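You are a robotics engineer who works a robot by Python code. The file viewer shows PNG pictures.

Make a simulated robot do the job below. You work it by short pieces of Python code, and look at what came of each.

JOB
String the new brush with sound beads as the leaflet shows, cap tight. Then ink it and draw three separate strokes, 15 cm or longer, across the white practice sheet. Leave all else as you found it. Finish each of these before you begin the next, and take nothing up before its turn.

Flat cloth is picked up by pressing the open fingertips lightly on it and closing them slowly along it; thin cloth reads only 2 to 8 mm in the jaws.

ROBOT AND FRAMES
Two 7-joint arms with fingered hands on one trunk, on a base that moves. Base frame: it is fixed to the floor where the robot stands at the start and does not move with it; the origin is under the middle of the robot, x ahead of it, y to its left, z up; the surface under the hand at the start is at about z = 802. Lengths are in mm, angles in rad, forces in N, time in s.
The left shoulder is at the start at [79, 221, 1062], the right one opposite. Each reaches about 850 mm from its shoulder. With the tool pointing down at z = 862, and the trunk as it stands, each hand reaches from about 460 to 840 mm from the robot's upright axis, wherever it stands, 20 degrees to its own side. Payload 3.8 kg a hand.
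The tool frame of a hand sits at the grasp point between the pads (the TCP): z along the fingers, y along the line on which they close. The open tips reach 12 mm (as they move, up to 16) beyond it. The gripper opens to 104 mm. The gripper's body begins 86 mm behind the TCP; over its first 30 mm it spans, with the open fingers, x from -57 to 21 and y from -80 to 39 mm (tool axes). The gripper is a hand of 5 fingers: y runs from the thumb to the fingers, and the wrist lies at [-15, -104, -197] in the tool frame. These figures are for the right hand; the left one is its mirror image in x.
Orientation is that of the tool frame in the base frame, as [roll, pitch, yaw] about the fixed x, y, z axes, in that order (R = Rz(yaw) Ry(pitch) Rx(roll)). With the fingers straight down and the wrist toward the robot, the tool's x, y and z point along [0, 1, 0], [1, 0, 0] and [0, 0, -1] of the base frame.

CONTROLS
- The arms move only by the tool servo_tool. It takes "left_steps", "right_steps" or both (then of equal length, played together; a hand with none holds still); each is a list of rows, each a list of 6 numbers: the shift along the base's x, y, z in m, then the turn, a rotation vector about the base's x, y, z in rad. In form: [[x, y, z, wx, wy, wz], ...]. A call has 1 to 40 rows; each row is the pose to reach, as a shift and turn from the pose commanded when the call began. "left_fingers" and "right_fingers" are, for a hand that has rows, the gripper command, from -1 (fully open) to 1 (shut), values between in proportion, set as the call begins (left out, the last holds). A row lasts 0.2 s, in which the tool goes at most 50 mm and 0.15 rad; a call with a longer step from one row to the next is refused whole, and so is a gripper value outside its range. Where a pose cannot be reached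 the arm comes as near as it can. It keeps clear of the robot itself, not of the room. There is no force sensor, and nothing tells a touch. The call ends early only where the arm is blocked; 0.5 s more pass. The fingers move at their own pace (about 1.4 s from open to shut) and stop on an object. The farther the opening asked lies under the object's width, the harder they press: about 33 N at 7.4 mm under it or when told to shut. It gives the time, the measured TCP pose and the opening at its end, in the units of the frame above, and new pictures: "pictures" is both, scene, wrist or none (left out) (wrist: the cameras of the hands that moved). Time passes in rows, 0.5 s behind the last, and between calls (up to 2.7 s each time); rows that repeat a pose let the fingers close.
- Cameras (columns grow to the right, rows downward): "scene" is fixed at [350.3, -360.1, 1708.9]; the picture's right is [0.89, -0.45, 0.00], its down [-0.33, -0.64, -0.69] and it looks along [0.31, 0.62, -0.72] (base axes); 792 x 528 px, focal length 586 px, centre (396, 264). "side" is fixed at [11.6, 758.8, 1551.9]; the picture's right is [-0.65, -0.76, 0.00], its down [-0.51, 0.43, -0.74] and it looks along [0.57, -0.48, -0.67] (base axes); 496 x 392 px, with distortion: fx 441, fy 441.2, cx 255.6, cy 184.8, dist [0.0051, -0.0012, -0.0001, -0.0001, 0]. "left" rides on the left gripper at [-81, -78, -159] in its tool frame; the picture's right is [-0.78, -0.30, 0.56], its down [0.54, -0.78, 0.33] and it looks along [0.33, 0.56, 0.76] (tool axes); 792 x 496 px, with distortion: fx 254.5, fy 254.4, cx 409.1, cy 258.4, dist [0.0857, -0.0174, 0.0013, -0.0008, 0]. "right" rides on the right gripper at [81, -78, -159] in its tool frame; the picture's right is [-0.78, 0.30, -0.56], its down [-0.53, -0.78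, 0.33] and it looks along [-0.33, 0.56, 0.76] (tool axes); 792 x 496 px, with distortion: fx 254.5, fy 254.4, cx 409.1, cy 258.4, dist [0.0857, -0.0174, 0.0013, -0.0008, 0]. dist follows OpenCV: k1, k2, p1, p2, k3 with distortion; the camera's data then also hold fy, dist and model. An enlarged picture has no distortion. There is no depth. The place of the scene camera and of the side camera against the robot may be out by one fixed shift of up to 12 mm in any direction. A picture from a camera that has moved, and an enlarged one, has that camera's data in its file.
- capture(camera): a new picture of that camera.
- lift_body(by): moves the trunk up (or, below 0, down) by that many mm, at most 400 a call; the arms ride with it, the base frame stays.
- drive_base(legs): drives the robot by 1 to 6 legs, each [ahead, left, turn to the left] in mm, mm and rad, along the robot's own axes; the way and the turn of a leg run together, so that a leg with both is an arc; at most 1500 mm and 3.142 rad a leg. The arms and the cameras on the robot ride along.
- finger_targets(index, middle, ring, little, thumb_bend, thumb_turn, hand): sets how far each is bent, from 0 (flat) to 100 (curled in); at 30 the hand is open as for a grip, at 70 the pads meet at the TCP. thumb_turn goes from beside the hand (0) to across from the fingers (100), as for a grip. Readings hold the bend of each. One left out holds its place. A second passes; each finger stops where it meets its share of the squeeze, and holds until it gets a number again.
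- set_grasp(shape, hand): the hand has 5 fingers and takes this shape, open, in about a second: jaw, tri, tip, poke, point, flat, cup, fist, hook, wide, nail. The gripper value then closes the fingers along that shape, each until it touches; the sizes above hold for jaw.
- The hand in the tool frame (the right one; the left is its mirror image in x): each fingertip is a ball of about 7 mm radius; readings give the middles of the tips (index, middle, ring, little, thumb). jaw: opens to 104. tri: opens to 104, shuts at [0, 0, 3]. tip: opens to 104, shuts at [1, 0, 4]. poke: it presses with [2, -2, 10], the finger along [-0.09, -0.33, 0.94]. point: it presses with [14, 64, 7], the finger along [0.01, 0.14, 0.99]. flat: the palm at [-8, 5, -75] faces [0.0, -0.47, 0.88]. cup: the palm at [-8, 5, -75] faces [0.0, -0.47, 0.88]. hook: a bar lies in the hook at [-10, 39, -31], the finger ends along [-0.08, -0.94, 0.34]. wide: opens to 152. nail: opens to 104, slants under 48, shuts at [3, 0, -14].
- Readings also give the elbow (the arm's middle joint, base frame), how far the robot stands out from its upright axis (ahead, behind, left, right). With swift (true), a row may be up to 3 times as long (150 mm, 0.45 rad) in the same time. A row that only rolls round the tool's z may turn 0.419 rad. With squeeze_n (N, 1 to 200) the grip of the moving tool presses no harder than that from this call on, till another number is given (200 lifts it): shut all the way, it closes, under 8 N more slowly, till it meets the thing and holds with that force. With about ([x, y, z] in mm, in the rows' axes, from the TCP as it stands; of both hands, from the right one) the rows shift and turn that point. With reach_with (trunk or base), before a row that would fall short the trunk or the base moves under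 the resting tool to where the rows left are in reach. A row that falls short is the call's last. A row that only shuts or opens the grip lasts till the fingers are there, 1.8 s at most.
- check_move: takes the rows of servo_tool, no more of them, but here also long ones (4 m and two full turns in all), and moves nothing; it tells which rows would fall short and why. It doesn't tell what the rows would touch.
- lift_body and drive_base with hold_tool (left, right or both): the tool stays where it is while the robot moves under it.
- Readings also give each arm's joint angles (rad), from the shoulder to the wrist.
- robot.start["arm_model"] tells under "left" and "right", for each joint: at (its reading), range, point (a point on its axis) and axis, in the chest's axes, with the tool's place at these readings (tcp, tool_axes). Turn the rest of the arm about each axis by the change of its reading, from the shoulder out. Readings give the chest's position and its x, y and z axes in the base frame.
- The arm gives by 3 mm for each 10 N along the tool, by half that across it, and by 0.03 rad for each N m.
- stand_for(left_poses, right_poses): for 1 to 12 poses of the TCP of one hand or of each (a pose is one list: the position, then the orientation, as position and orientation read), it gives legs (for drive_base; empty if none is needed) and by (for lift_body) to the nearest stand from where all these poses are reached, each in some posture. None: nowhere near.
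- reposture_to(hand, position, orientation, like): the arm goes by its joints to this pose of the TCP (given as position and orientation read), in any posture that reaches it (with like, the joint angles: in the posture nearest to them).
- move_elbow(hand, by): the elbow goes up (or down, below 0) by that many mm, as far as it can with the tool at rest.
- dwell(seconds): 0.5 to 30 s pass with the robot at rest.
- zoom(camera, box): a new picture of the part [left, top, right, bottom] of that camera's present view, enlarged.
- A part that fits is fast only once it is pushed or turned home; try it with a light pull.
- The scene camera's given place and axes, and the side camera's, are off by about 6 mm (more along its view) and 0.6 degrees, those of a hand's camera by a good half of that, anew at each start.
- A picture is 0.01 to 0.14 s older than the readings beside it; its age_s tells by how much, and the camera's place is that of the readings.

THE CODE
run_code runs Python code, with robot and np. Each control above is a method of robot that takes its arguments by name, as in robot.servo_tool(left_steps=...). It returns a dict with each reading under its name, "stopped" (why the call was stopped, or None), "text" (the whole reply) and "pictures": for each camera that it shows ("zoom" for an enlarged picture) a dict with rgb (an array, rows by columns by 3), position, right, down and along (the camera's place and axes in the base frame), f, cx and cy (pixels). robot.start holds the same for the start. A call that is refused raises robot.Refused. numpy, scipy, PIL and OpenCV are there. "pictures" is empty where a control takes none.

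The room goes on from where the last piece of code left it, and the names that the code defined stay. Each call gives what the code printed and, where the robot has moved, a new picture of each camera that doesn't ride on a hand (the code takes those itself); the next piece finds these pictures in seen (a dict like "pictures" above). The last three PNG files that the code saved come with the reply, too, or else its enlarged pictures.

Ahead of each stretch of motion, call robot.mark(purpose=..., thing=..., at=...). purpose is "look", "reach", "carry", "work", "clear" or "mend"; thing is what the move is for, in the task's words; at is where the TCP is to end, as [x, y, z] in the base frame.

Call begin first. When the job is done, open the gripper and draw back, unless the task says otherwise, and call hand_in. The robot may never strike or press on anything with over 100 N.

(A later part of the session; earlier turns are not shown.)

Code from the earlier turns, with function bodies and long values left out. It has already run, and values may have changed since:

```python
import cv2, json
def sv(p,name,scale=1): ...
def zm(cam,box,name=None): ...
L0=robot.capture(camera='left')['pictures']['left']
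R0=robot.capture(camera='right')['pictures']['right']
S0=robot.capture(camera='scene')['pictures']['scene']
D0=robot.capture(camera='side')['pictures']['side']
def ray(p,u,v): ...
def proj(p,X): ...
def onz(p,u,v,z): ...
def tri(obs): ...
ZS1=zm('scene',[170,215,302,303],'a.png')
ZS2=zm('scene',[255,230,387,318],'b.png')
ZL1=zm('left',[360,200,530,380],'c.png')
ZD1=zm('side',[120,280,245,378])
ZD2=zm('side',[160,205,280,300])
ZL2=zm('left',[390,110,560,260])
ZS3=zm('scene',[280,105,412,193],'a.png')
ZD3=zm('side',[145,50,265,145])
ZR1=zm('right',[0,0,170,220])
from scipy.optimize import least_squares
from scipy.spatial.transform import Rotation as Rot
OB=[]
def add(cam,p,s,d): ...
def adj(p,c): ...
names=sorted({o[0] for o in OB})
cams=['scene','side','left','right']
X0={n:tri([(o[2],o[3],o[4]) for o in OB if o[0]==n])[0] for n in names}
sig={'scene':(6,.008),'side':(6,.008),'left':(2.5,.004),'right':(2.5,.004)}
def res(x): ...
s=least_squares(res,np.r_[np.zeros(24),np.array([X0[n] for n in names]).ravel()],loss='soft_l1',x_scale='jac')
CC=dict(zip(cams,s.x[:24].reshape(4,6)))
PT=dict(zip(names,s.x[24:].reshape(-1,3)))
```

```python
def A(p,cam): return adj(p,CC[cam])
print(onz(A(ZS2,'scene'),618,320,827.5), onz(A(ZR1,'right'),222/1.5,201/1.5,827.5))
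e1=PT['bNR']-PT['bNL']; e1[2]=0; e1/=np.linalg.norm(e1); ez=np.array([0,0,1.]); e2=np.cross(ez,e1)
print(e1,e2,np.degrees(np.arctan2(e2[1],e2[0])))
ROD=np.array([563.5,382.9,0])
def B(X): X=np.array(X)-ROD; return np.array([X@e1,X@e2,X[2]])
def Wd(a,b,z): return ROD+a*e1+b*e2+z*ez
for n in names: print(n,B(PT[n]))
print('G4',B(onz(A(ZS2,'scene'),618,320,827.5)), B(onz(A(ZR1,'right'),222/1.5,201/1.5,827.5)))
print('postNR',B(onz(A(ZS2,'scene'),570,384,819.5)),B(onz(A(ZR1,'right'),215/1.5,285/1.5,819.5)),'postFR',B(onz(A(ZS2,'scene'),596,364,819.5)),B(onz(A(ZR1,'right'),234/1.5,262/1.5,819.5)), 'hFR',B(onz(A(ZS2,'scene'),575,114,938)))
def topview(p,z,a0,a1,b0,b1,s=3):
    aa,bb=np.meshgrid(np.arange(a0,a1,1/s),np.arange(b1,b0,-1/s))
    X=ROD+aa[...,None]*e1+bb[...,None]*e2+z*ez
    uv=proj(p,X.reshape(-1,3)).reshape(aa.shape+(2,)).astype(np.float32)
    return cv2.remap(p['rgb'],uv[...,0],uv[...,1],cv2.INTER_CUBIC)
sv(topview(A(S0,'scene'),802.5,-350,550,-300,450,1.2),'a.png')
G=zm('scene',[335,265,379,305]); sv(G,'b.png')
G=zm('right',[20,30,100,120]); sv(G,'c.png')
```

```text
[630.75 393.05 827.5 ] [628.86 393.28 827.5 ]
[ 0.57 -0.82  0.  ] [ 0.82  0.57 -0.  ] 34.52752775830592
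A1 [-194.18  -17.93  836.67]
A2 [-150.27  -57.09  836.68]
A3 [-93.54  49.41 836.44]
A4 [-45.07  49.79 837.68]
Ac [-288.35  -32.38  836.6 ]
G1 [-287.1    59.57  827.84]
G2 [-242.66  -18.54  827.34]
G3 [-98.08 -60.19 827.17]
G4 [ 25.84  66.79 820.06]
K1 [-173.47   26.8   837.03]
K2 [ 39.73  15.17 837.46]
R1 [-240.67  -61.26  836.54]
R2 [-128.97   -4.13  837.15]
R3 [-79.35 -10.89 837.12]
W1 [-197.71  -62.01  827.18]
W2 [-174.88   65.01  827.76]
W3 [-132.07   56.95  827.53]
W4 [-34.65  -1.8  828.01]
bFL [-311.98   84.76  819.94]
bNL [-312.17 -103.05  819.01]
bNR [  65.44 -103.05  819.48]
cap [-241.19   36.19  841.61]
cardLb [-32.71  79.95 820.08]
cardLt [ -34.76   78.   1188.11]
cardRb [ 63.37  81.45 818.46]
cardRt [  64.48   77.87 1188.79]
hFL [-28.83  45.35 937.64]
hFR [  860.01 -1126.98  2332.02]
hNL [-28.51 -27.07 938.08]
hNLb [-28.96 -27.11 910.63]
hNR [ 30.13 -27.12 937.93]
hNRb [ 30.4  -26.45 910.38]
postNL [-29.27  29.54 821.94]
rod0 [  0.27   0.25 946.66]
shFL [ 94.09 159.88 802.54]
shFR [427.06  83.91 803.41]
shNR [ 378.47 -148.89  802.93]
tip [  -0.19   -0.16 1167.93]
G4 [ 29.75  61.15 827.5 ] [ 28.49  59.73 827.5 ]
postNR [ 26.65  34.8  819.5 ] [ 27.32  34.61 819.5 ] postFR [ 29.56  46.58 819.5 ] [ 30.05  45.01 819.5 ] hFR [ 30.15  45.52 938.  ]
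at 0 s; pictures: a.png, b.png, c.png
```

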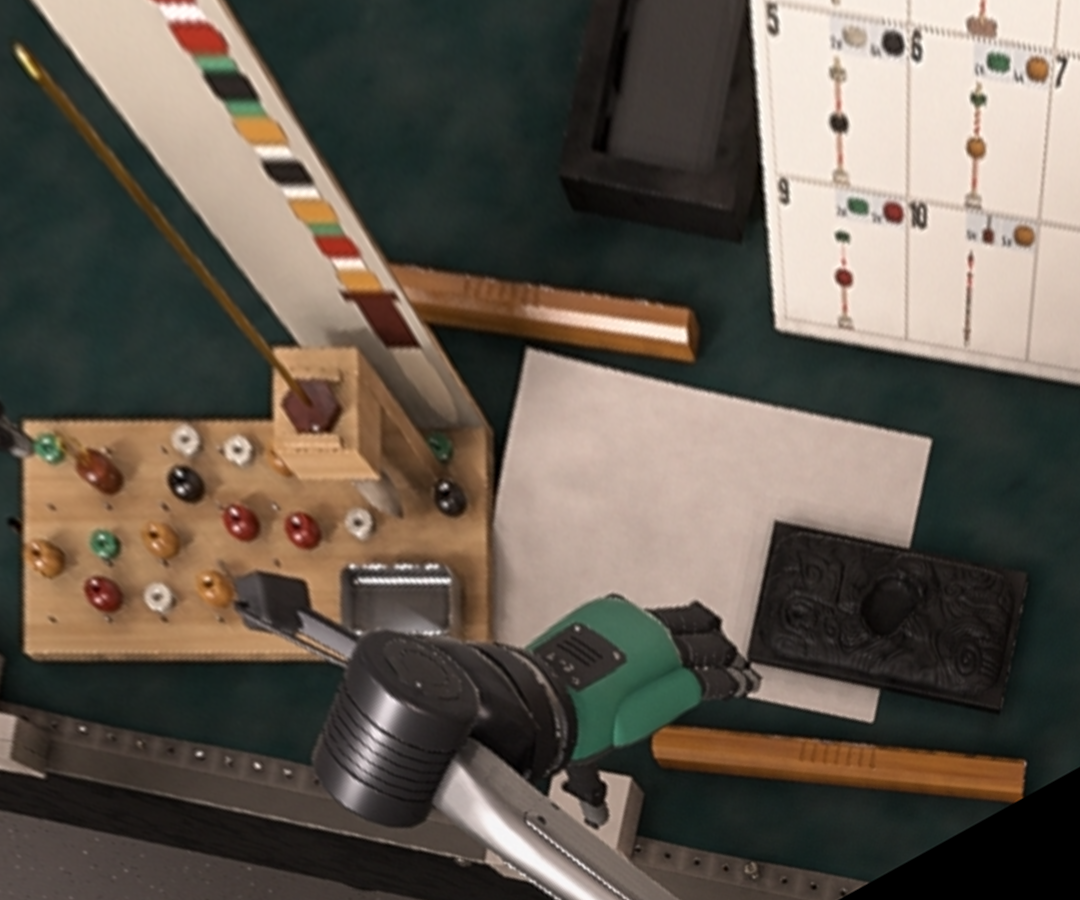

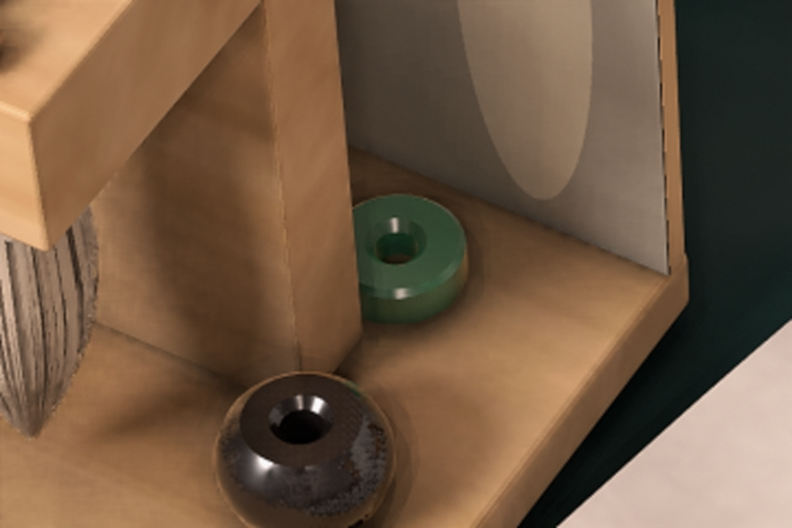

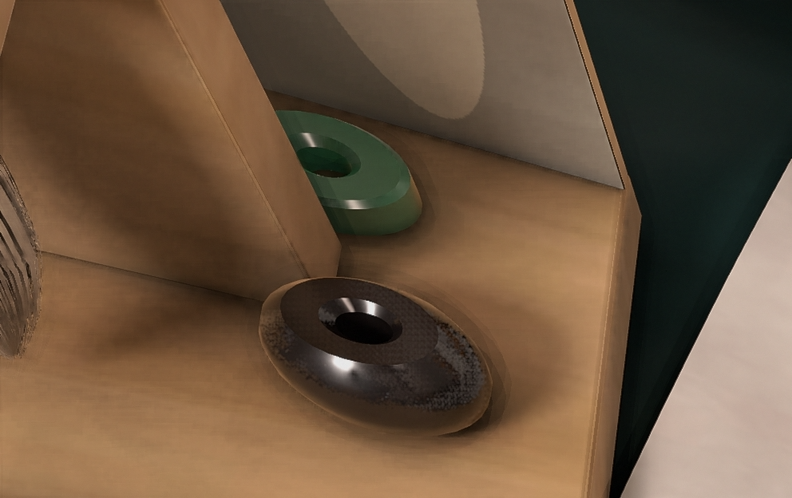

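```python
ZS5=zm('scene',[435,175,575,280],'a.png')
ZS6=zm('scene',[420,350,600,490],'b.png')
ZD5=zm('side',[55,105,185,195]); sv(ZD5,'c.png',2)
```

```text
at 0 s; pictures: a.png, b.png, c.png
```

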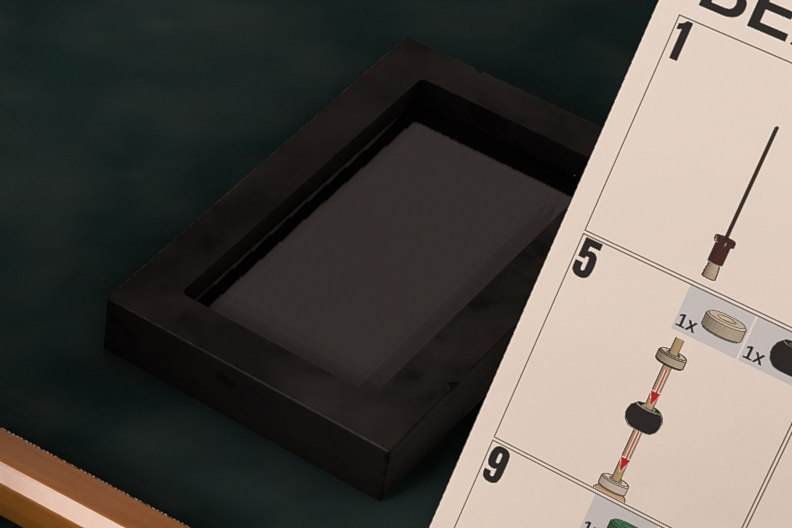

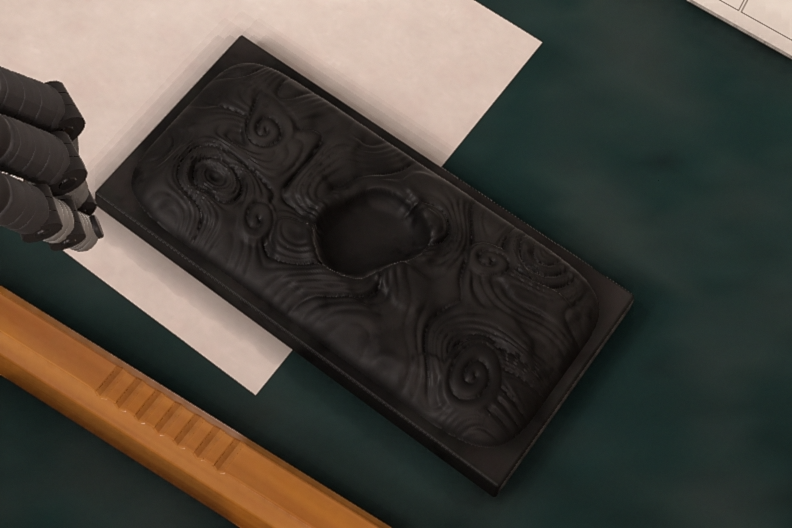

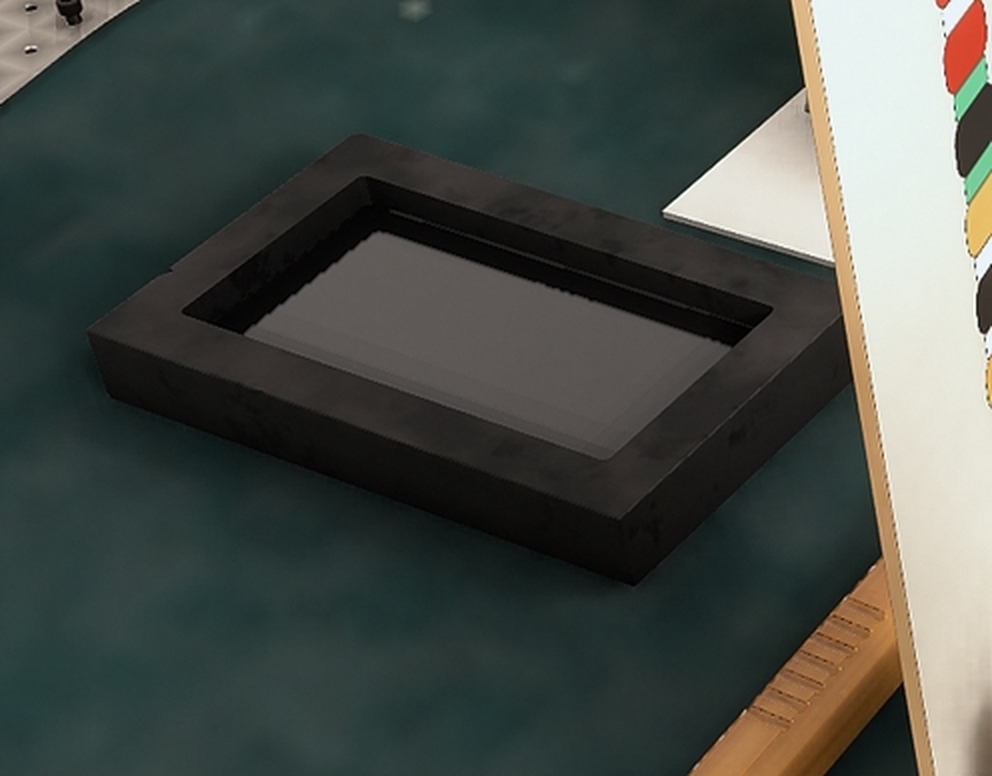

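```python
ZH1=zm('scene',[55,115,255,265],'a.png')
ZH2=zm('scene',[225,285,445,445],'b.png')
ZH3=zm('side',[200,135,370,275]); sv(ZH3,'c.png',2)
```

```text
at 0 s; pictures: a.png, b.png, c.png
```

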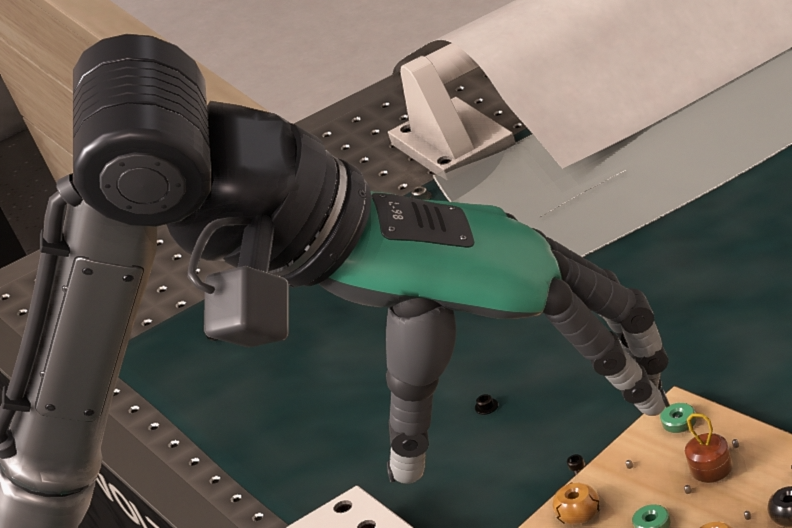

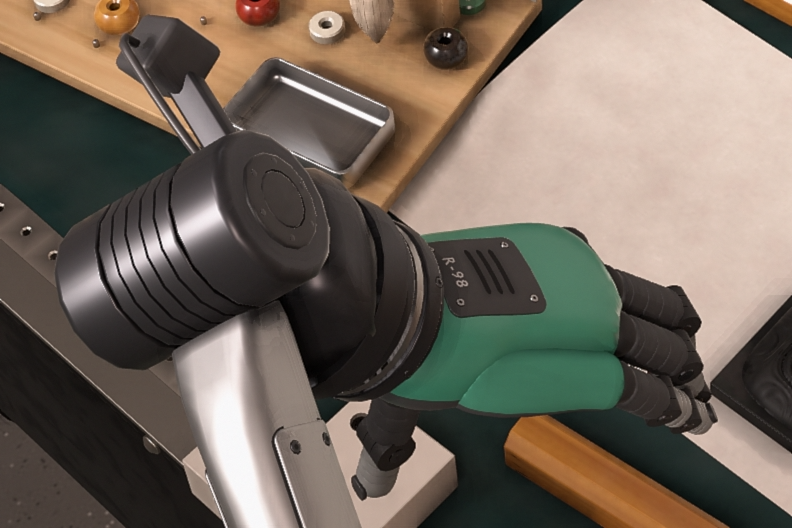

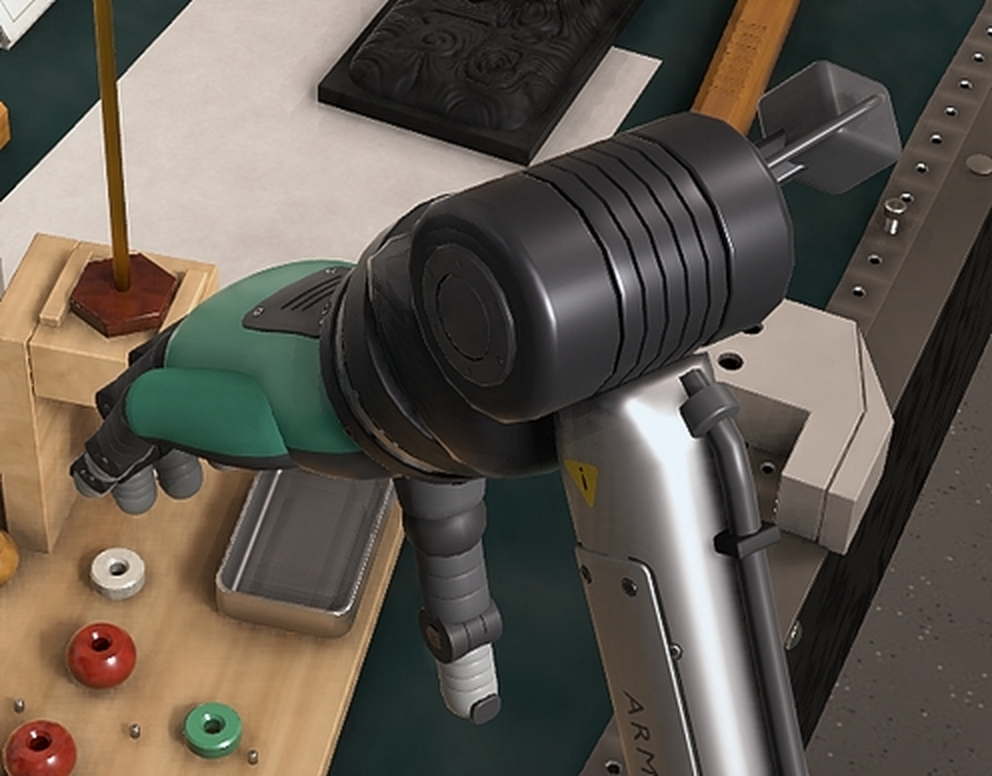

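```python
def T2(a,b):
    X,r=tri([a,b]); return X,B(X),r
s5=A(ZS5,'scene'); d5=A(ZD5,'side')
print('ink NL top',T2((s5,108,298),(d5,621/2,519/2)))
print('ink NL bot',T2((s5,105,347),(d5,636/2,586/2)))
print('ink FL top',T2((s5,407,39),(d5,87/2,331/2)))
print('inner NL',T2((s5,184,292),(d5,608/2,459/2)))
print('inner FL',T2((s5,422,80),(d5,182/2,312/2)))
zt=831
for n,uv in dict(FRin=(367,176),NRin=(773,308),FR=(358,133)).items(): X=onz(d5,uv[0]/2,uv[1]/2,zt); print(n,X,B(X))
X=onz(s5,388,452,zt); print('NR',X,B(X))
s0=A(S0,'scene'); d0=A(D0,'side'); r0=A(R0,'right'); l0=A(L0,'left')
print('leaf TL',T2((s0,563,160),(d0,138,44)))
print('leaf BL',T2((s0,502,301),(r0,463/1.5,144/1.5)))
print('leaf BR',T2((s0,716,421),(r0,700/1.5,260/1.5)))
s6=A(ZS6,'scene')
print('lid',T2((s6,242,36),(r0,481/1.5,254/1.5)),T2((s6,96,195),(r0,470/1.5,340/1.5)))
for n,uv in dict(t1=(649,582),t2=(733,328),t3=(1022,347)).items(): pass
l2=A(ZL2,'left'); d2=A(ZD2,'side'); s2=A(ZS2,'scene')
print('tray FL',T2((l2,656/1.5,600/1.5),(d2,620/2,292/2)),'tray NL',T2((l2,815/1.5,650/1.5),(d2,803/2,330/2)))
for uv in [(780,350),(950,375)]: print(B(onz(l2,uv[0]/1.5,uv[1]/1.5,836)))
# table edge
for uv in [(20,210),(150,330),(300,470),(345,520)]: X=onz(s0,*uv,800); print('edge',X,B(X))
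for uv in [(143,253),(165,268),(115,278),(130,292)]: X=onz(s0,*uv,830); print('bracket',X,B(X))
AM=robot.start['arm_model']
def fk(hand,q,full=False):
    m=AM[hand]; R=np.eye(3); t=np.zeros(3); pts=[]
    for i in range(7):
        p=np.array(m['point'][i]); ax=np.array(m['axis'][i]); ax=ax/np.linalg.norm(ax)
        pts.append(R@p+t)
        Ri=Rot.from_rotvec(ax*(q[i]-m['at'][i])).as_matrix()
        t=R@(p-Ri@p)+t; R=R@Ri
    P=R@np.array(m['tcp'])+t; M=R@np.array(m['tool_axes']).T
    return (P,M,np.array(pts)) if full else (P,M)
st=robot.start
Cp=np.array(st['chest position']); Cr=np.array(st['chest axes']).T
for h in('left','right'):
    P,M,pts=fk(h,st[h+'_joint angles'],True); print(Cp+Cr@P, Rot.from_matrix(Cr@M).as_euler('xyz')); print(Cp+pts@Cr.T)
```

```text
ink NL top (array([859.07, 428.03, 837.67]), array([130.35, 269.09, 837.67]), [0.32, 0.32])
ink NL bot (array([859.57, 428.13, 807.96]), array([130.55, 269.55, 807.96]), [0.47, 0.47])
ink FL top (array([1075.76,  520.4 ,  837.96]), array([177.07, 499.96, 837.96]), [0.19, 0.19])
inner NL (array([889.63, 415.75, 838.5 ]), array([157.79, 287.31, 838.5 ]), [0.4, 0.4])
inner FL (array([1063.37,  490.19,  839.08]), array([194.94, 472.63, 839.08]), [0.06, 0.06])
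FRin [1112.83  395.92  831.  ] [300.63 459.95 831.  ]
NRin [937.58 322.8  831.  ] [261.54 274.12 831.  ]
FR [1142.67  384.98  831.  ] [326.56 478.33 831.  ]
NR [919.59 301.79 831.  ] [268.66 247.4  831.  ]
leaf TL (array([1005.28,  292.05, 1074.72]), array([ 325.25,  312.47, 1074.72]), [1.58, 1.58])
leaf BL (array([876.31, 235.96, 804.02]), array([298.35, 174.42, 804.02]), [2.37, 2.37])
leaf BR (array([1052.25, -148.06,  804.  ]), array([714.46, 101.71, 804.  ]), [0.12, 0.12])
lid (array([740.82, 142.32, 811.41]), array([298.71,   9.73, 811.41]), [0.42, 0.42]) (array([636.72,  98.94, 809.99]), array([ 275.44, -100.63,  809.99]), [0.82, 0.82])
tray FL (array([502.21, 390.11, 835.76]), array([-40.68, -46.4 , 835.76]), [0.78, 0.78]) tray NL (array([460.8 , 362.32, 836.28]), array([-41.26, -96.28, 836.28]), [0.83, 0.83])
[ 44.18 -44.94 836.  ]
[ 44.47 -94.89 836.  ]
edge [ 19.42 991.99 800.  ] [-810.18 -103.    800.  ]
edge [229.13 486.24 800.  ] [-274.66 -216.89  800.  ]
edge [392.23  88.33 800.  ] [ 145.61 -308.06  800.  ]
edge [425.95 -16.35 800.  ] [ 250.96 -339.62  800.  ]
bracket [257.69 675.79 830.  ] [-414.63  -85.93  830.  ]
bracket [290.61 609.82 830.  ] [-341.62  -96.21  830.  ]
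bracket [193.83 626.98 830.  ] [-410.62 -166.21  830.  ]
bracket [214.96 573.8  830.  ] [-354.83 -178.95  830.  ]
[ 364.38  456.99 1018.24] [3.14 0.   1.57]
[[  79.86  152.   1061.43]
 [  79.86  221.   1061.42]
 [  76.42  296.86 1017.79]
 [  85.75  486.37  936.33]
 [ 147.39  501.05 1025.13]
 [ 259.91  472.21 1215.47]
 [ 293.04  472.11 1171.52]]
[ 497.43    9.49 1029.58] [3.14 0.   1.57]
[[  79.86 -152.2  1061.46]
 [  79.86 -221.2  1061.47]
 [ 161.35 -253.06 1065.5 ]
 [ 360.56 -302.4  1088.09]
 [ 390.61 -209.25 1136.04]
 [ 392.71   -5.47 1226.75]
 [ 425.87   -5.47 1182.83]]
at 0 s; pictures: none, as the robot has not moved
```

```python
def Rz(t): return Rot.from_euler('z',t,degrees=True).as_matrix()
def Rtool(yaw,lean=0,pitch=0):
    # yaw: heading of tool y (deg, base). lean>0: the top of the hand leans to the left of tool y. pitch>0: top leans back toward the wrist side
    R0_=np.array([[0,1,0],[1,0,0],[0,0,-1.]]).T
    return Rz(yaw)@Rot.from_euler('x',-lean,degrees=True).as_matrix()@Rot.from_euler('y',-pitch,degrees=True).as_matrix()@R0_
def chest(x,y,h,dz=0):
    return np.array([x,y,0])+Rz(h)@np.array([38.8,-0.0,1070.9+dz]), Rz(h)@Cr
def ik(hand,P,M,C,seeds=None,n=6):
    cp,cr=C; Pl=cr.T@(np.array(P)-cp); Ml=cr.T@M
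    rg=np.array(AM[hand]['range']); mid=rg.mean(1); half=(rg[:,1]-rg[:,0])/2
    def f(q):
        p,m=fk(hand,q); return np.r_[(p-Pl),Rot.from_matrix(m@Ml.T).as_rotvec()*200,1.0*((q-mid)/half)**4]
    best=None; rng=np.random.default_rng(0)
    for q0 in (seeds or [np.array(AM[hand]['at'])]+[mid+half*rng.uniform(-.6,.6,7) for _ in range(n)]):
        s=least_squares(f,np.clip(q0,rg[:,0]+1e-3,rg[:,1]-1e-3),bounds=(rg[:,0],rg[:,1]),max_nfev=60)
        if best is None or s.cost<best.cost: best=s
        if s.cost<0.3: break
    q=best.x; return q,np.linalg.norm(best.fun[:6]),np.minimum(q-rg[:,0],rg[:,1]-q)
def wristd(hand,P,M,C):
    cp,cr=C; s=1 if hand=='left' else -1
    return np.linalg.norm(np.array(P)+M@np.array([15*s,-104,-197])-(cp+cr@np.array([39.7,221*s,0.2])))
YB=34.53
poses=[('G1','left',Wd(-287,60,826),Rtool(YB)),('R1','left',Wd(-240,-61,826),Rtool(YB)),('A4','left',Wd(-45,50,826),Rtool(YB-40,20)),('rodL','left',Wd(0,0,1195),Rtool(YB)),('rodLt','left',Wd(0,0,1195),Rtool(YB,20)),
('K2','right',Wd(40,15,826),Rtool(YB,-20)),('G4','right',Wd(30,60,826),Rtool(YB+50,-20)),('rodR','right',Wd(0,0,1195),Rtool(YB,-20)),
('brR','right',Wd(0,0,1080),Rtool(YB+30,-90)),('inkR','right',np.array([950,385,1060]),Rtool(YB+60,-90)),('brL','left',Wd(0,0,1080),Rtool(YB-60,90)),('inkL','left',np.array([950,385,1060]),Rtool(YB-90,90))]
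print([p[0] for p in poses])
for stand in [(2.5,5.6,0),(0,0,22),(-53,130,22),(-40,120,10),(-20,140,22),(0,160,22),(20,200,15)]:
    C=chest(*stand); print(stand,[int(wristd(h,P,M,C)) for n,h,P,M in poses])
print(robot.stand_for(left_poses=[list(P)+list(Rot.from_matrix(M).as_euler('xyz')) for n,h,P,M in poses[:5]],right_poses=[list(P)+list(Rot.from_matrix(M).as_euler('xyz')) for n,h,P,M in poses[5:9]])['text'])
zm('side',[330,170,496,392],'a.png'); zm('scene',[0,280,330,528],'b.png'); zm('left',[560,200,792,496],'c.png');
```

```text
['G1', 'R1', 'A4', 'rodL', 'rodLt', 'K2', 'G4', 'rodR', 'brR', 'inkR', 'brL', 'inkL']
(2.5, 5.6, 0) [471, 342, 513, 522, 499, 658, 797, 720, 746, 1190, 607, 1036]
(0, 0, 22) [524, 398, 583, 592, 564, 577, 714, 649, 662, 1106, 676, 1120]
(-53, 130, 22) [486, 374, 577, 628, 587, 538, 685, 607, 645, 1107, 663, 1138]
(-40, 120, 10) [441, 323, 523, 576, 536, 581, 727, 645, 685, 1145, 611, 1080]
(-20, 140, 22) [453, 340, 543, 600, 559, 505, 651, 579, 611, 1073, 629, 1104]
(0, 160, 22) [426, 314, 518, 585, 542, 477, 624, 556, 585, 1047, 603, 1081]
(20, 200, 15) [364, 257, 461, 552, 505, 468, 616, 547, 579, 1043, 544, 1026]
legs: [[150.0, 75.0, 0.0], [0.0, 0.0, 0.524]]
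by: 0.0
at 0 s; pictures: scene, side, a.png, b.png, c.png
```

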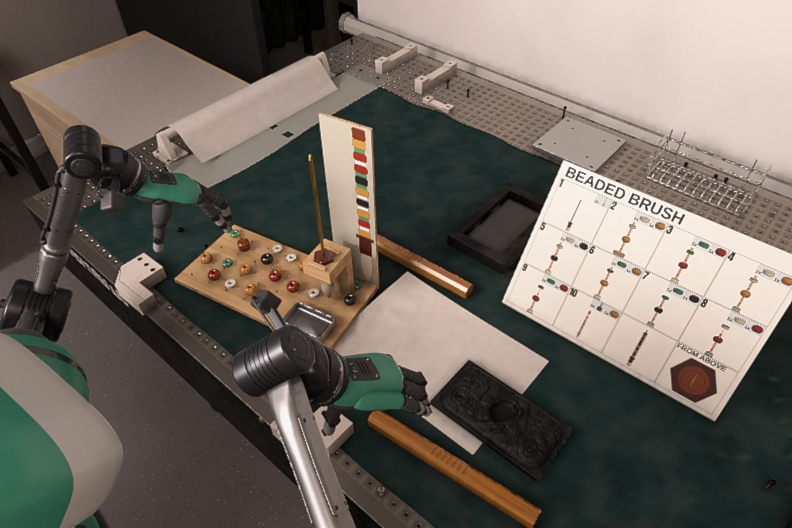

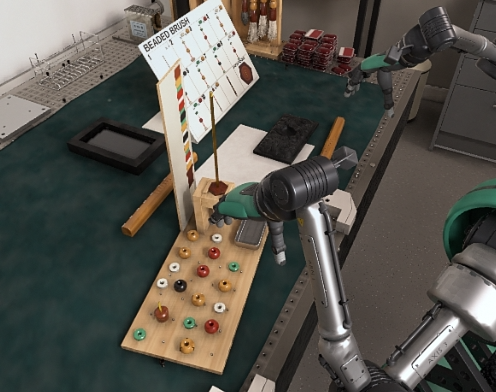

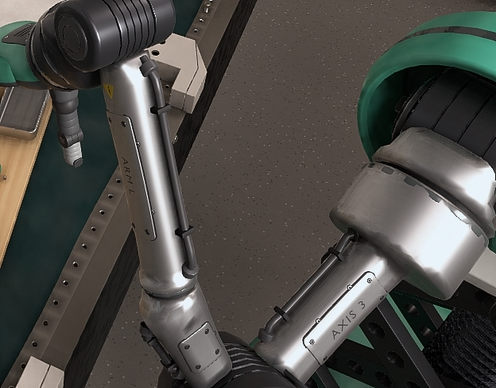

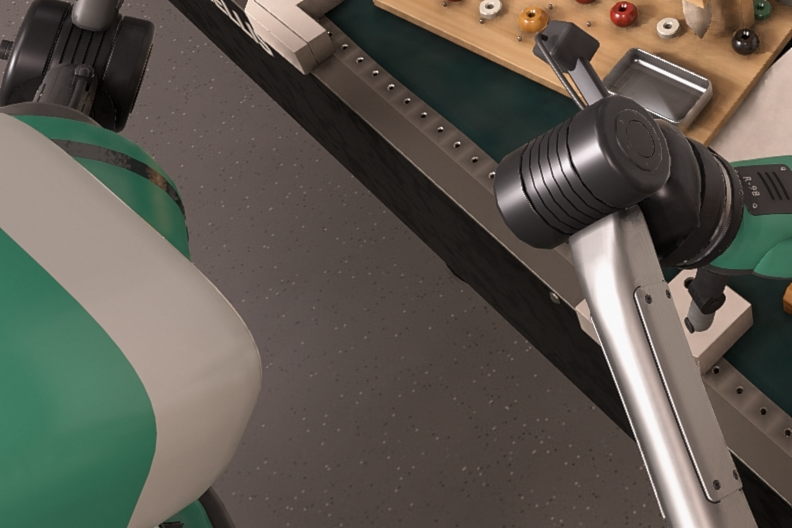

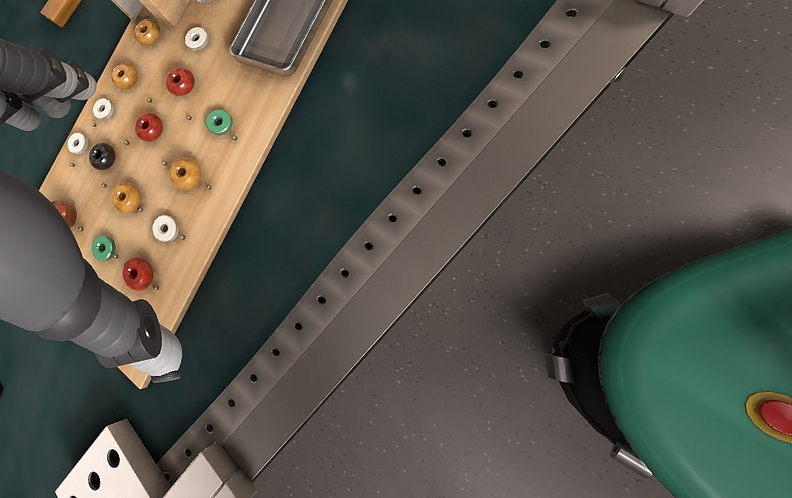

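```python
zb=A(zm('scene',[0,280,330,528]),'scene'); zc=A(zm('left',[560,200,792,496]),'left'); zd=A(zm('right',[0,350,420,496],'a.png'),'right')
print('foot',onz(zb,455,275,0),onz(zb,455,275,30))
for uv in [(548,360),(600,300),(620,455)]: print('wheel',onz(zc,*uv,50),onz(zc,*uv,150))
for uv in [(600,360),(620,300),(780,232)]: print('base',onz(zc,*uv,200),onz(zc,*uv,300))
for uv in [(300,435),(620,77)]: print('edge',onz(zc,*uv,798))
for uv in [(5,490),(100,455),(255,490)]: print('rbase',onz(r0,*uv,100),onz(r0,*uv,200))
zm('right',[430,330,640,496],'b.png')
sv(topview(s0,0,-1200,600,-900,500,0.5),'c.png')
```

```text
foot [252.01 804.38   0.  ] [253.66 783.93  30.  ]
wheel [157.66 271.02  50.  ] [169.15 280.04 150.  ]
wheel [210.43 154.4   50.  ] [217.25 173.73 150.  ]
wheel [ 28.38 272.73  50.  ] [ 51.31 281.59 150.  ]
base [158.57 232.64 200.  ] [171.72 246.95 300.  ]
base [213.58 164.78 200.  ] [221.12 186.02 300.  ]
base [227.55 -21.45 200.  ] [233.66  18.79 300.  ]
edge [244.49 487.08 798.  ]
edge [360.25 210.1  798.  ]
rbase [117.2  289.69 100.  ] [145.1  271.56 200.  ]
rbase [202.65 188.31 100.  ] [222.68 179.53 200.  ]
rbase [ 199.52 -191.82  100.  ] [ 219.83 -165.6   200.  ]
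at 0 s; pictures: a.png, b.png, c.png
```

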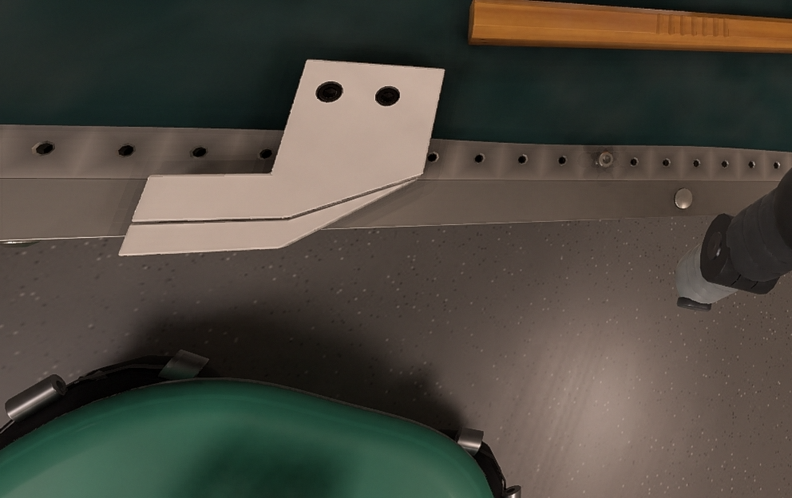

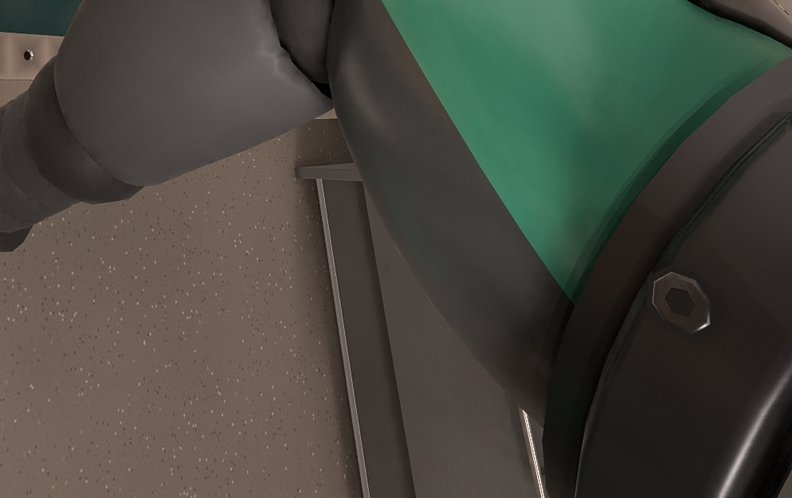

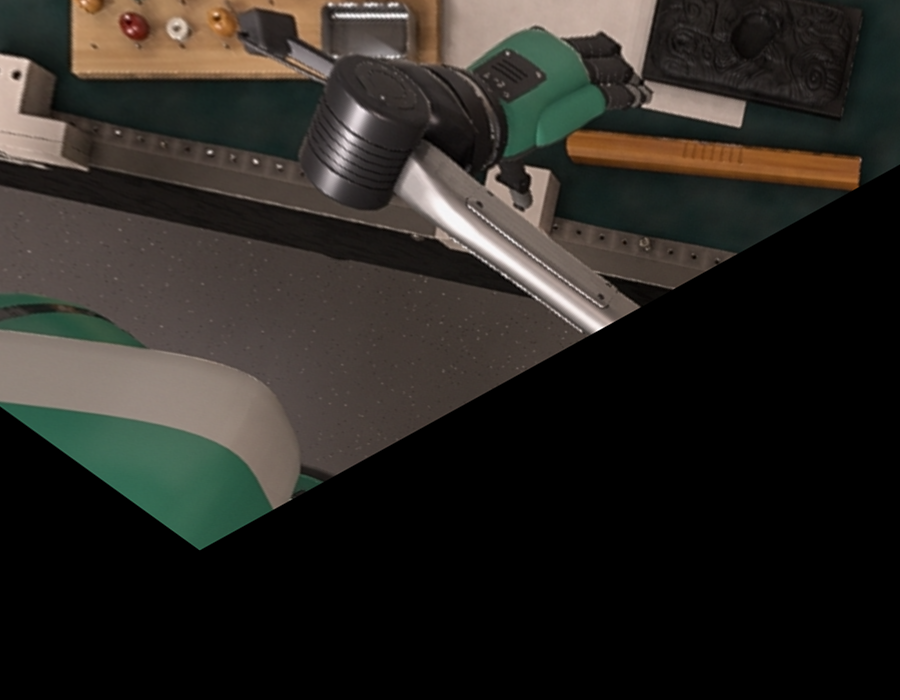

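```python
import warnings; warnings.filterwarnings('ignore')
poses=[('start','left',np.array([363,458,1019]),Rtool(0)),('start','right',np.array([498,10,1030]),Rtool(0)),('G1','left',Wd(-287,60,826),Rtool(YB)),('R1','left',Wd(-240,-61,826),Rtool(YB)),('A4','left',Wd(-45,50,826),Rtool(YB-40,20)),('W4','left',Wd(-35,0,826),Rtool(YB+20,20)),('rodL','left',Wd(0,0,1195),Rtool(YB)),('rodLt','left',Wd(0,0,1195),Rtool(YB,20)),
('cap+','left',Wd(0,0,1180),Rtool(YB+40)),('cap-','left',Wd(0,0,1180),Rtool(YB-90)),
('K2','right',Wd(40,15,826),Rtool(YB,-20)),('G4','right',Wd(30,60,826),Rtool(YB+50,-20)),('rodR','right',Wd(0,0,1195),Rtool(YB,-20)),
('brR','right',Wd(0,0,1080),Rtool(0,-90)),('inkR','right',np.array([950,385,1060]),Rtool(0,-90)),('sh1','right',Wd(120,-80,1040),Rtool(-20,-90)),('sh2','right',Wd(380,70,1040),Rtool(-20,-90))]
for stand in [(45,160,22.7),(55,130,25),(40,190,22.7)]:
    C=chest(*stand); print(stand)
    for n,h,P,M in poses:
        q,e,mg=ik(h,P,M,C); pts=fk(h,q,True)[2]
        print(' ',n,h,int(wristd(h,P,M,C)),round(e,1),q,round(mg.min(),2),C[0]+C[1]@pts[3])
```

```text
(45, 160, 22.7)
  start left 286 0.0 [ 1.96  1.23 -1.12  2.38  1.57 -1.47  0.8 ] 0.13 [  40.15  685.5  1091.39]
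  start right 253 0.0 [ 1.09  2.05 -0.21  2.5   1.73 -1.4   1.13] 0.01 [ 232.23 -285.91 1168.01]
  G1 left 390 0.0 [ 1.26  1.21 -1.05  1.98  0.87 -1.26  0.99] 0.53 [  35.6   681.91 1006.29]
  R1 left 275 0.0 [ 1.5   1.33 -1.39  2.42  0.8  -1.38  1.36] 0.09 [  11.37  685.41 1036.06]
  A4 left 478 0.0 [ 1.31  0.68 -1.04  1.58  1.3  -1.04  0.37] 0.93 [170.21 630.21 957.37]
  W4 left 390 0.0 [ 1.26  0.56 -1.16  1.98  0.46 -1.66  1.82] 0.35 [191.62 603.   932.82]
  rodL left 551 0.0 [ 2.55  0.2  -1.61  1.16  1.6  -1.7   1.12] 0.31 [ 219.94  503.93 1257.13]
  rodLt left 508 0.0 [ 2.41  0.44 -1.41  1.42  1.53 -1.54  1.35] 0.46 [ 203.56  570.83 1219.53]
  cap+ left 592 0.0 [ 2.64 -0.11 -1.93  0.81  1.79 -1.93  1.58] 0.08 [ 240.54  417.49 1265.56]
  cap- left 585 0.0 [ 2.25  0.26 -1.25  0.89  2.02 -1.62 -0.52] 0.39 [ 251.14  537.48 1191.87]
  K2 right 437 0.0 [ 1.71  0.75 -1.6   1.78 -2.02  0.84 -2.04] 0.73 [ 484.75  -87.45 1036.35]
  G4 right 582 0.0 [ 1.83  0.34 -1.81  0.92 -0.75  1.03  2.5 ] 0.5 [ 491.49   31.87 1058.49]
  rodR right 524 0.0 [ 2.31  0.45 -1.32  1.33 -1.46  1.43 -2.24] 0.58 [ 460.83  -14.59 1199.16]
  brR right 326 0.0 [ 0.76  0.36 -0.45  2.24  0.3  -0.92  1.92] 0.28 [385.46 -37.08 833.84]
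  inkR right 675 42.1 [ 1.72  0.14 -0.8   0.19  2.25 -0.41  0.14] 0.16 [ 478.95   81.74 1055.31]
  sh1 right 226 21.9 [ 0.23 -0.36  0.01  2.51 -2.86  0.99 -2.09] 0.0 [184.15  90.35 787.86]
  sh2 right 471 0.0 [ 0.75  0.91 -0.17  1.62 -2.1   0.39 -1.63] 0.77 [ 394.07 -181.23  915.83]
(55, 130, 25)
  start left 296 0.0 [ 2.01  1.28 -1.2   2.35  1.61 -1.42  0.68] 0.17 [  12.67  654.1  1093.01]
  start right 243 4.8 [ 0.98  2.03 -0.06  2.51 -1.38  1.47 -1.91] 0.0 [ 272.64 -302.73 1175.39]
  G1 left 407 0.0 [ 1.18  1.17 -0.95  1.91  0.88 -1.24  0.88] 0.6 [ 30.36 648.8  995.  ]
  R1 left 288 0.0 [ 1.06  1.32 -0.92  2.38  0.79 -1.38  1.2 ] 0.14 [ -10.49  648.44 1008.14]
  A4 left 488 0.0 [ 1.32  0.68 -1.04  1.54  1.36 -1.05  0.27] 0.96 [163.55 604.57 959.64]
  W4 left 389 0.0 [ 1.21  0.58 -1.1   1.99  0.45 -1.62  1.74] 0.39 [173.59 581.23 925.97]
  rodL left 549 0.0 [ 2.54  0.23 -1.59  1.18  1.59 -1.68  1.07] 0.33 [ 213.27  490.42 1253.54]
  rodLt left 508 0.0 [ 2.39  0.46 -1.4   1.42  1.54 -1.53  1.29] 0.48 [ 194.21  553.46 1214.47]
  cap+ left 587 0.0 [ 2.64 -0.06 -1.92  0.87  1.77 -1.9   1.56] 0.11 [ 235.33  407.85 1267.92]
  cap- left 589 0.0 [ 2.25  0.25 -1.26  0.84  2.05 -1.64 -0.58] 0.36 [ 246.39  514.01 1192.62]
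  K2 right 438 0.0 [ 1.73  0.72 -1.63  1.78 -2.06  0.85 -1.95] 0.74 [ 506.3   -91.31 1040.09]
  G4 right 580 0.0 [ 1.85  0.33 -1.85  0.93 -0.72  0.98  2.53] 0.47 [ 505.99   21.33 1063.28]
  rodR right 527 0.0 [ 2.32  0.42 -1.33  1.31 -1.49  1.43 -2.19] 0.57 [ 475.38  -19.52 1202.25]
  brR right 328 0.0 [ 0.73  0.24 -0.44  2.23  0.2  -0.97  1.86] 0.29 [385.02 -21.98 820.33]
  inkR right 667 35.7 [ 1.72  0.13 -0.73  0.19  2.17 -0.4   0.15] 0.16 [ 492.04   68.44 1055.12]
  sh1 right 224 24.6 [ 1.21  1.22 -1.18  2.51  2.86  1.09 -0.04] 0.0 [ 430.98 -230.27  998.7 ]
  sh2 right 454 0.0 [ 0.67  0.75  0.01  1.7  -2.25  0.53 -1.65] 0.61 [ 406.09 -170.3   878.76]
(40, 190, 22.7)
  start left 283 0.0 [ 2.15  1.14 -1.31  2.39  1.58 -1.44  0.91] 0.12 [  53.75  710.68 1116.25]
  start right 258 0.0 [ 1.31  2.06 -0.44  2.49  1.71 -1.41  1.01] 0.03 [ 207.71 -264.71 1146.9 ]
  G1 left 379 0.0 [ 1.29  1.16 -1.09  2.03  0.83 -1.31  1.06] 0.48 [  43.99  710.66 1002.62]
  R1 left 270 0.0 [ 1.62  1.24 -1.51  2.44  0.79 -1.45  1.46] 0.07 [  35.39  716.14 1038.63]
  A4 left 474 0.0 [ 1.38  0.66 -1.15  1.6   1.29 -1.    0.46] 0.91 [177.72 656.87 967.82]
  W4 left 397 0.0 [ 1.44  0.51 -1.35  1.95  0.55 -1.64  1.98] 0.37 [212.88 629.94 968.21]
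  rodL left 559 0.0 [ 2.56  0.12 -1.61  1.1   1.61 -1.7   1.14] 0.31 [ 223.77  511.48 1259.74]
  rodLt left 513 0.0 [ 2.42  0.36 -1.41  1.4   1.53 -1.55  1.4 ] 0.46 [ 209.69  583.22 1225.63]
  cap+ left 603 0.0 [ 2.62 -0.21 -1.91  0.7   1.78 -1.96  1.57] 0.05 [ 245.37  419.59 1256.37]
  cap- left 585 0.0 [ 2.25  0.2  -1.24  0.88  2.   -1.59 -0.47] 0.41 [ 254.29  552.96 1193.05]
  K2 right 425 0.0 [ 1.53  0.83 -1.39  1.83 -2.05  0.92 -2.15] 0.68 [ 466.87  -84.22 1005.63]
  G4 right 572 0.0 [ 1.83  0.43 -1.79  1.   -0.77  1.04  2.49] 0.51 [ 489.6    33.63 1059.19]
  rodR right 513 0.0 [ 2.31  0.54 -1.31  1.4  -1.44  1.44 -2.26] 0.56 [ 457.21  -10.29 1193.99]
  brR right 313 0.0 [ 0.8   0.6  -0.48  2.29  0.36 -0.84  2.09] 0.23 [397.17 -67.98 864.23]
  inkR right 671 38.5 [ 1.71  0.16 -0.56  0.19  2.02 -0.48  0.15] 0.16 [ 478.16   98.57 1055.16]
  sh1 right 219 27.3 [ 0.21  0.11  0.09  2.51 -2.73  0.89 -1.71] 0.0 [228.44  -7.63 770.7 ]
  sh2 right 479 0.0 [ 0.82  1.15 -0.4   1.58 -1.88  0.21 -1.61] 0.93 [ 383.41 -190.14  967.44]
at 0 s; pictures: none, as the robot has not moved
```

```python
robot.mark(purpose='reach',thing='beads on the board (stand square to the table)',at=[363,458,1019])
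r=robot.drive_base(legs=[[54,143,0.396]],hold_tool='both')
print(r['text'])
```

```text
clock: 3.9
left_position: [365.8, 456.7, 1018.8]
left_orientation: [-3.141, 0.002, 1.567]
left_opening: 103.8
left_shape: jaw
left_bend: [30.0, 30.0, 30.0, 30.0, 30.0, 97.0]
left_fingertips: [[-6.0, 57.8, 2.8], [11.2, 58.4, 3.7], [28.0, 60.3, 0.1], [43.1, 56.2, -19.3], [0.8, -58.9, 1.9]]
left_joint angles: [0.037, 2.098, 0.688, 2.32, 1.834, -0.984, 0.71]
left_elbow: [-27.9, 633.7, 1217.4]
right_position: [494.6, 8.9, 1028.4]
right_orientation: [3.141, 0.004, 1.567]
right_opening: 103.7
right_shape: jaw
right_bend: [30.0, 30.0, 30.0, 30.0, 30.0, 97.0]
right_fingertips: [[5.5, 58.0, 3.2], [-10.8, 59.3, 4.1], [-27.7, 59.1, -0.3], [-42.9, 57.8, -18.4], [-0.1, -59.6, 2.3]]
right_joint angles: [1.674, 1.606, -0.744, 2.454, -1.653, 1.777, -1.983]
right_elbow: [301.7, -288.2, 1082.0]
trunk travel left (down, up): [-150.0, 306.0]
robot x, y, heading: [21.0, 152.3, 0.386]
stands out: [511.0, 375.0, 540.0, 581.0]
chest position: [60.4, 167.7, 1072.5]
chest axes: [[0.898, 0.3668, -0.2429], [-0.3781, 0.9257, -0.0001], [0.2248, 0.0919, 0.9701]]
at 4 s; pictures: scene, side
```

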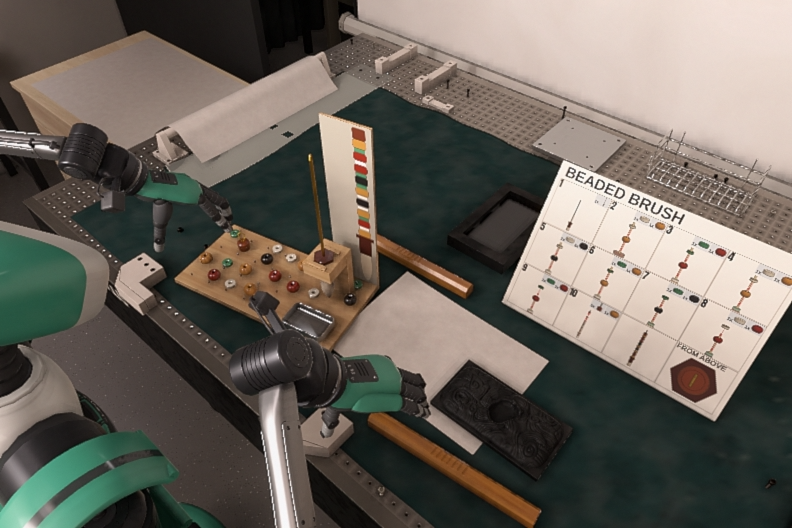

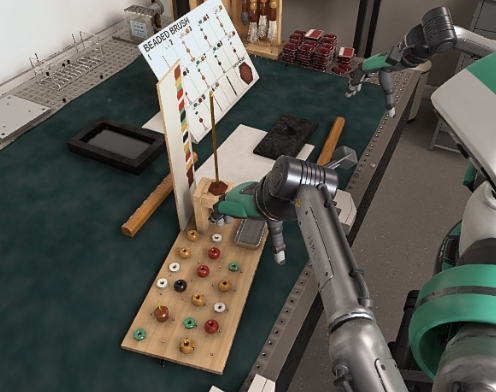

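```python
robot.mark(purpose='reach',thing='first amber bead',at=[431,474,827])
r=robot.set_grasp(shape='tip',hand='left')
print(r['text'])
ZH1=zm('scene',[115,160,255,265],'a.png')
ZH3=zm('side',[200,160,320,275]); sv(ZH3,'b.png',2)
L1=robot.capture(camera='left')['pictures']['left']; sv(L1,'c.png',1.5)
```

```text
clock: 4.8
left_position: [365.5, 456.5, 1018.9]
left_orientation: [-3.141, 0.002, 1.567]
left_opening: 97.6
left_shape: tip
left_bend: [31.0, 92.0, 94.0, 92.0, 33.0, 97.0]
left_fingertips: [[1.0, 57.6, 1.5], [9.1, -2.8, -46.1], [24.8, -7.2, -53.2], [35.7, -9.2, -56.3], [0.8, -58.9, 1.9]]
left_joint angles: [0.037, 2.098, 0.686, 2.32, 1.834, -0.984, 0.71]
left_elbow: [-27.9, 633.7, 1217.4]
right_position: [494.5, 8.7, 1028.6]
right_orientation: [3.141, 0.002, 1.567]
right_opening: 103.7
right_shape: jaw
right_bend: [30.0, 30.0, 30.0, 30.0, 30.0, 97.0]
right_fingertips: [[5.5, 58.0, 3.2], [-10.8, 59.3, 4.1], [-27.7, 59.1, -0.3], [-42.9, 57.8, -18.4], [-0.1, -59.6, 2.3]]
right_joint angles: [1.674, 1.604, -0.744, 2.454, -1.653, 1.778, -1.983]
right_elbow: [301.7, -288.2, 1082.0]
trunk travel left (down, up): [-150.0, 306.0]
robot x, y, heading: [21.0, 152.2, 0.386]
stands out: [496.0, 375.0, 540.0, 581.0]
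chest position: [60.2, 167.4, 1072.6]
chest axes: [[0.8982, 0.3667, -0.2426], [-0.378, 0.9258, 0.0], [0.2246, 0.0917, 0.9701]]
at 7 s; pictures: scene, side, a.png, b.png, c.png
```

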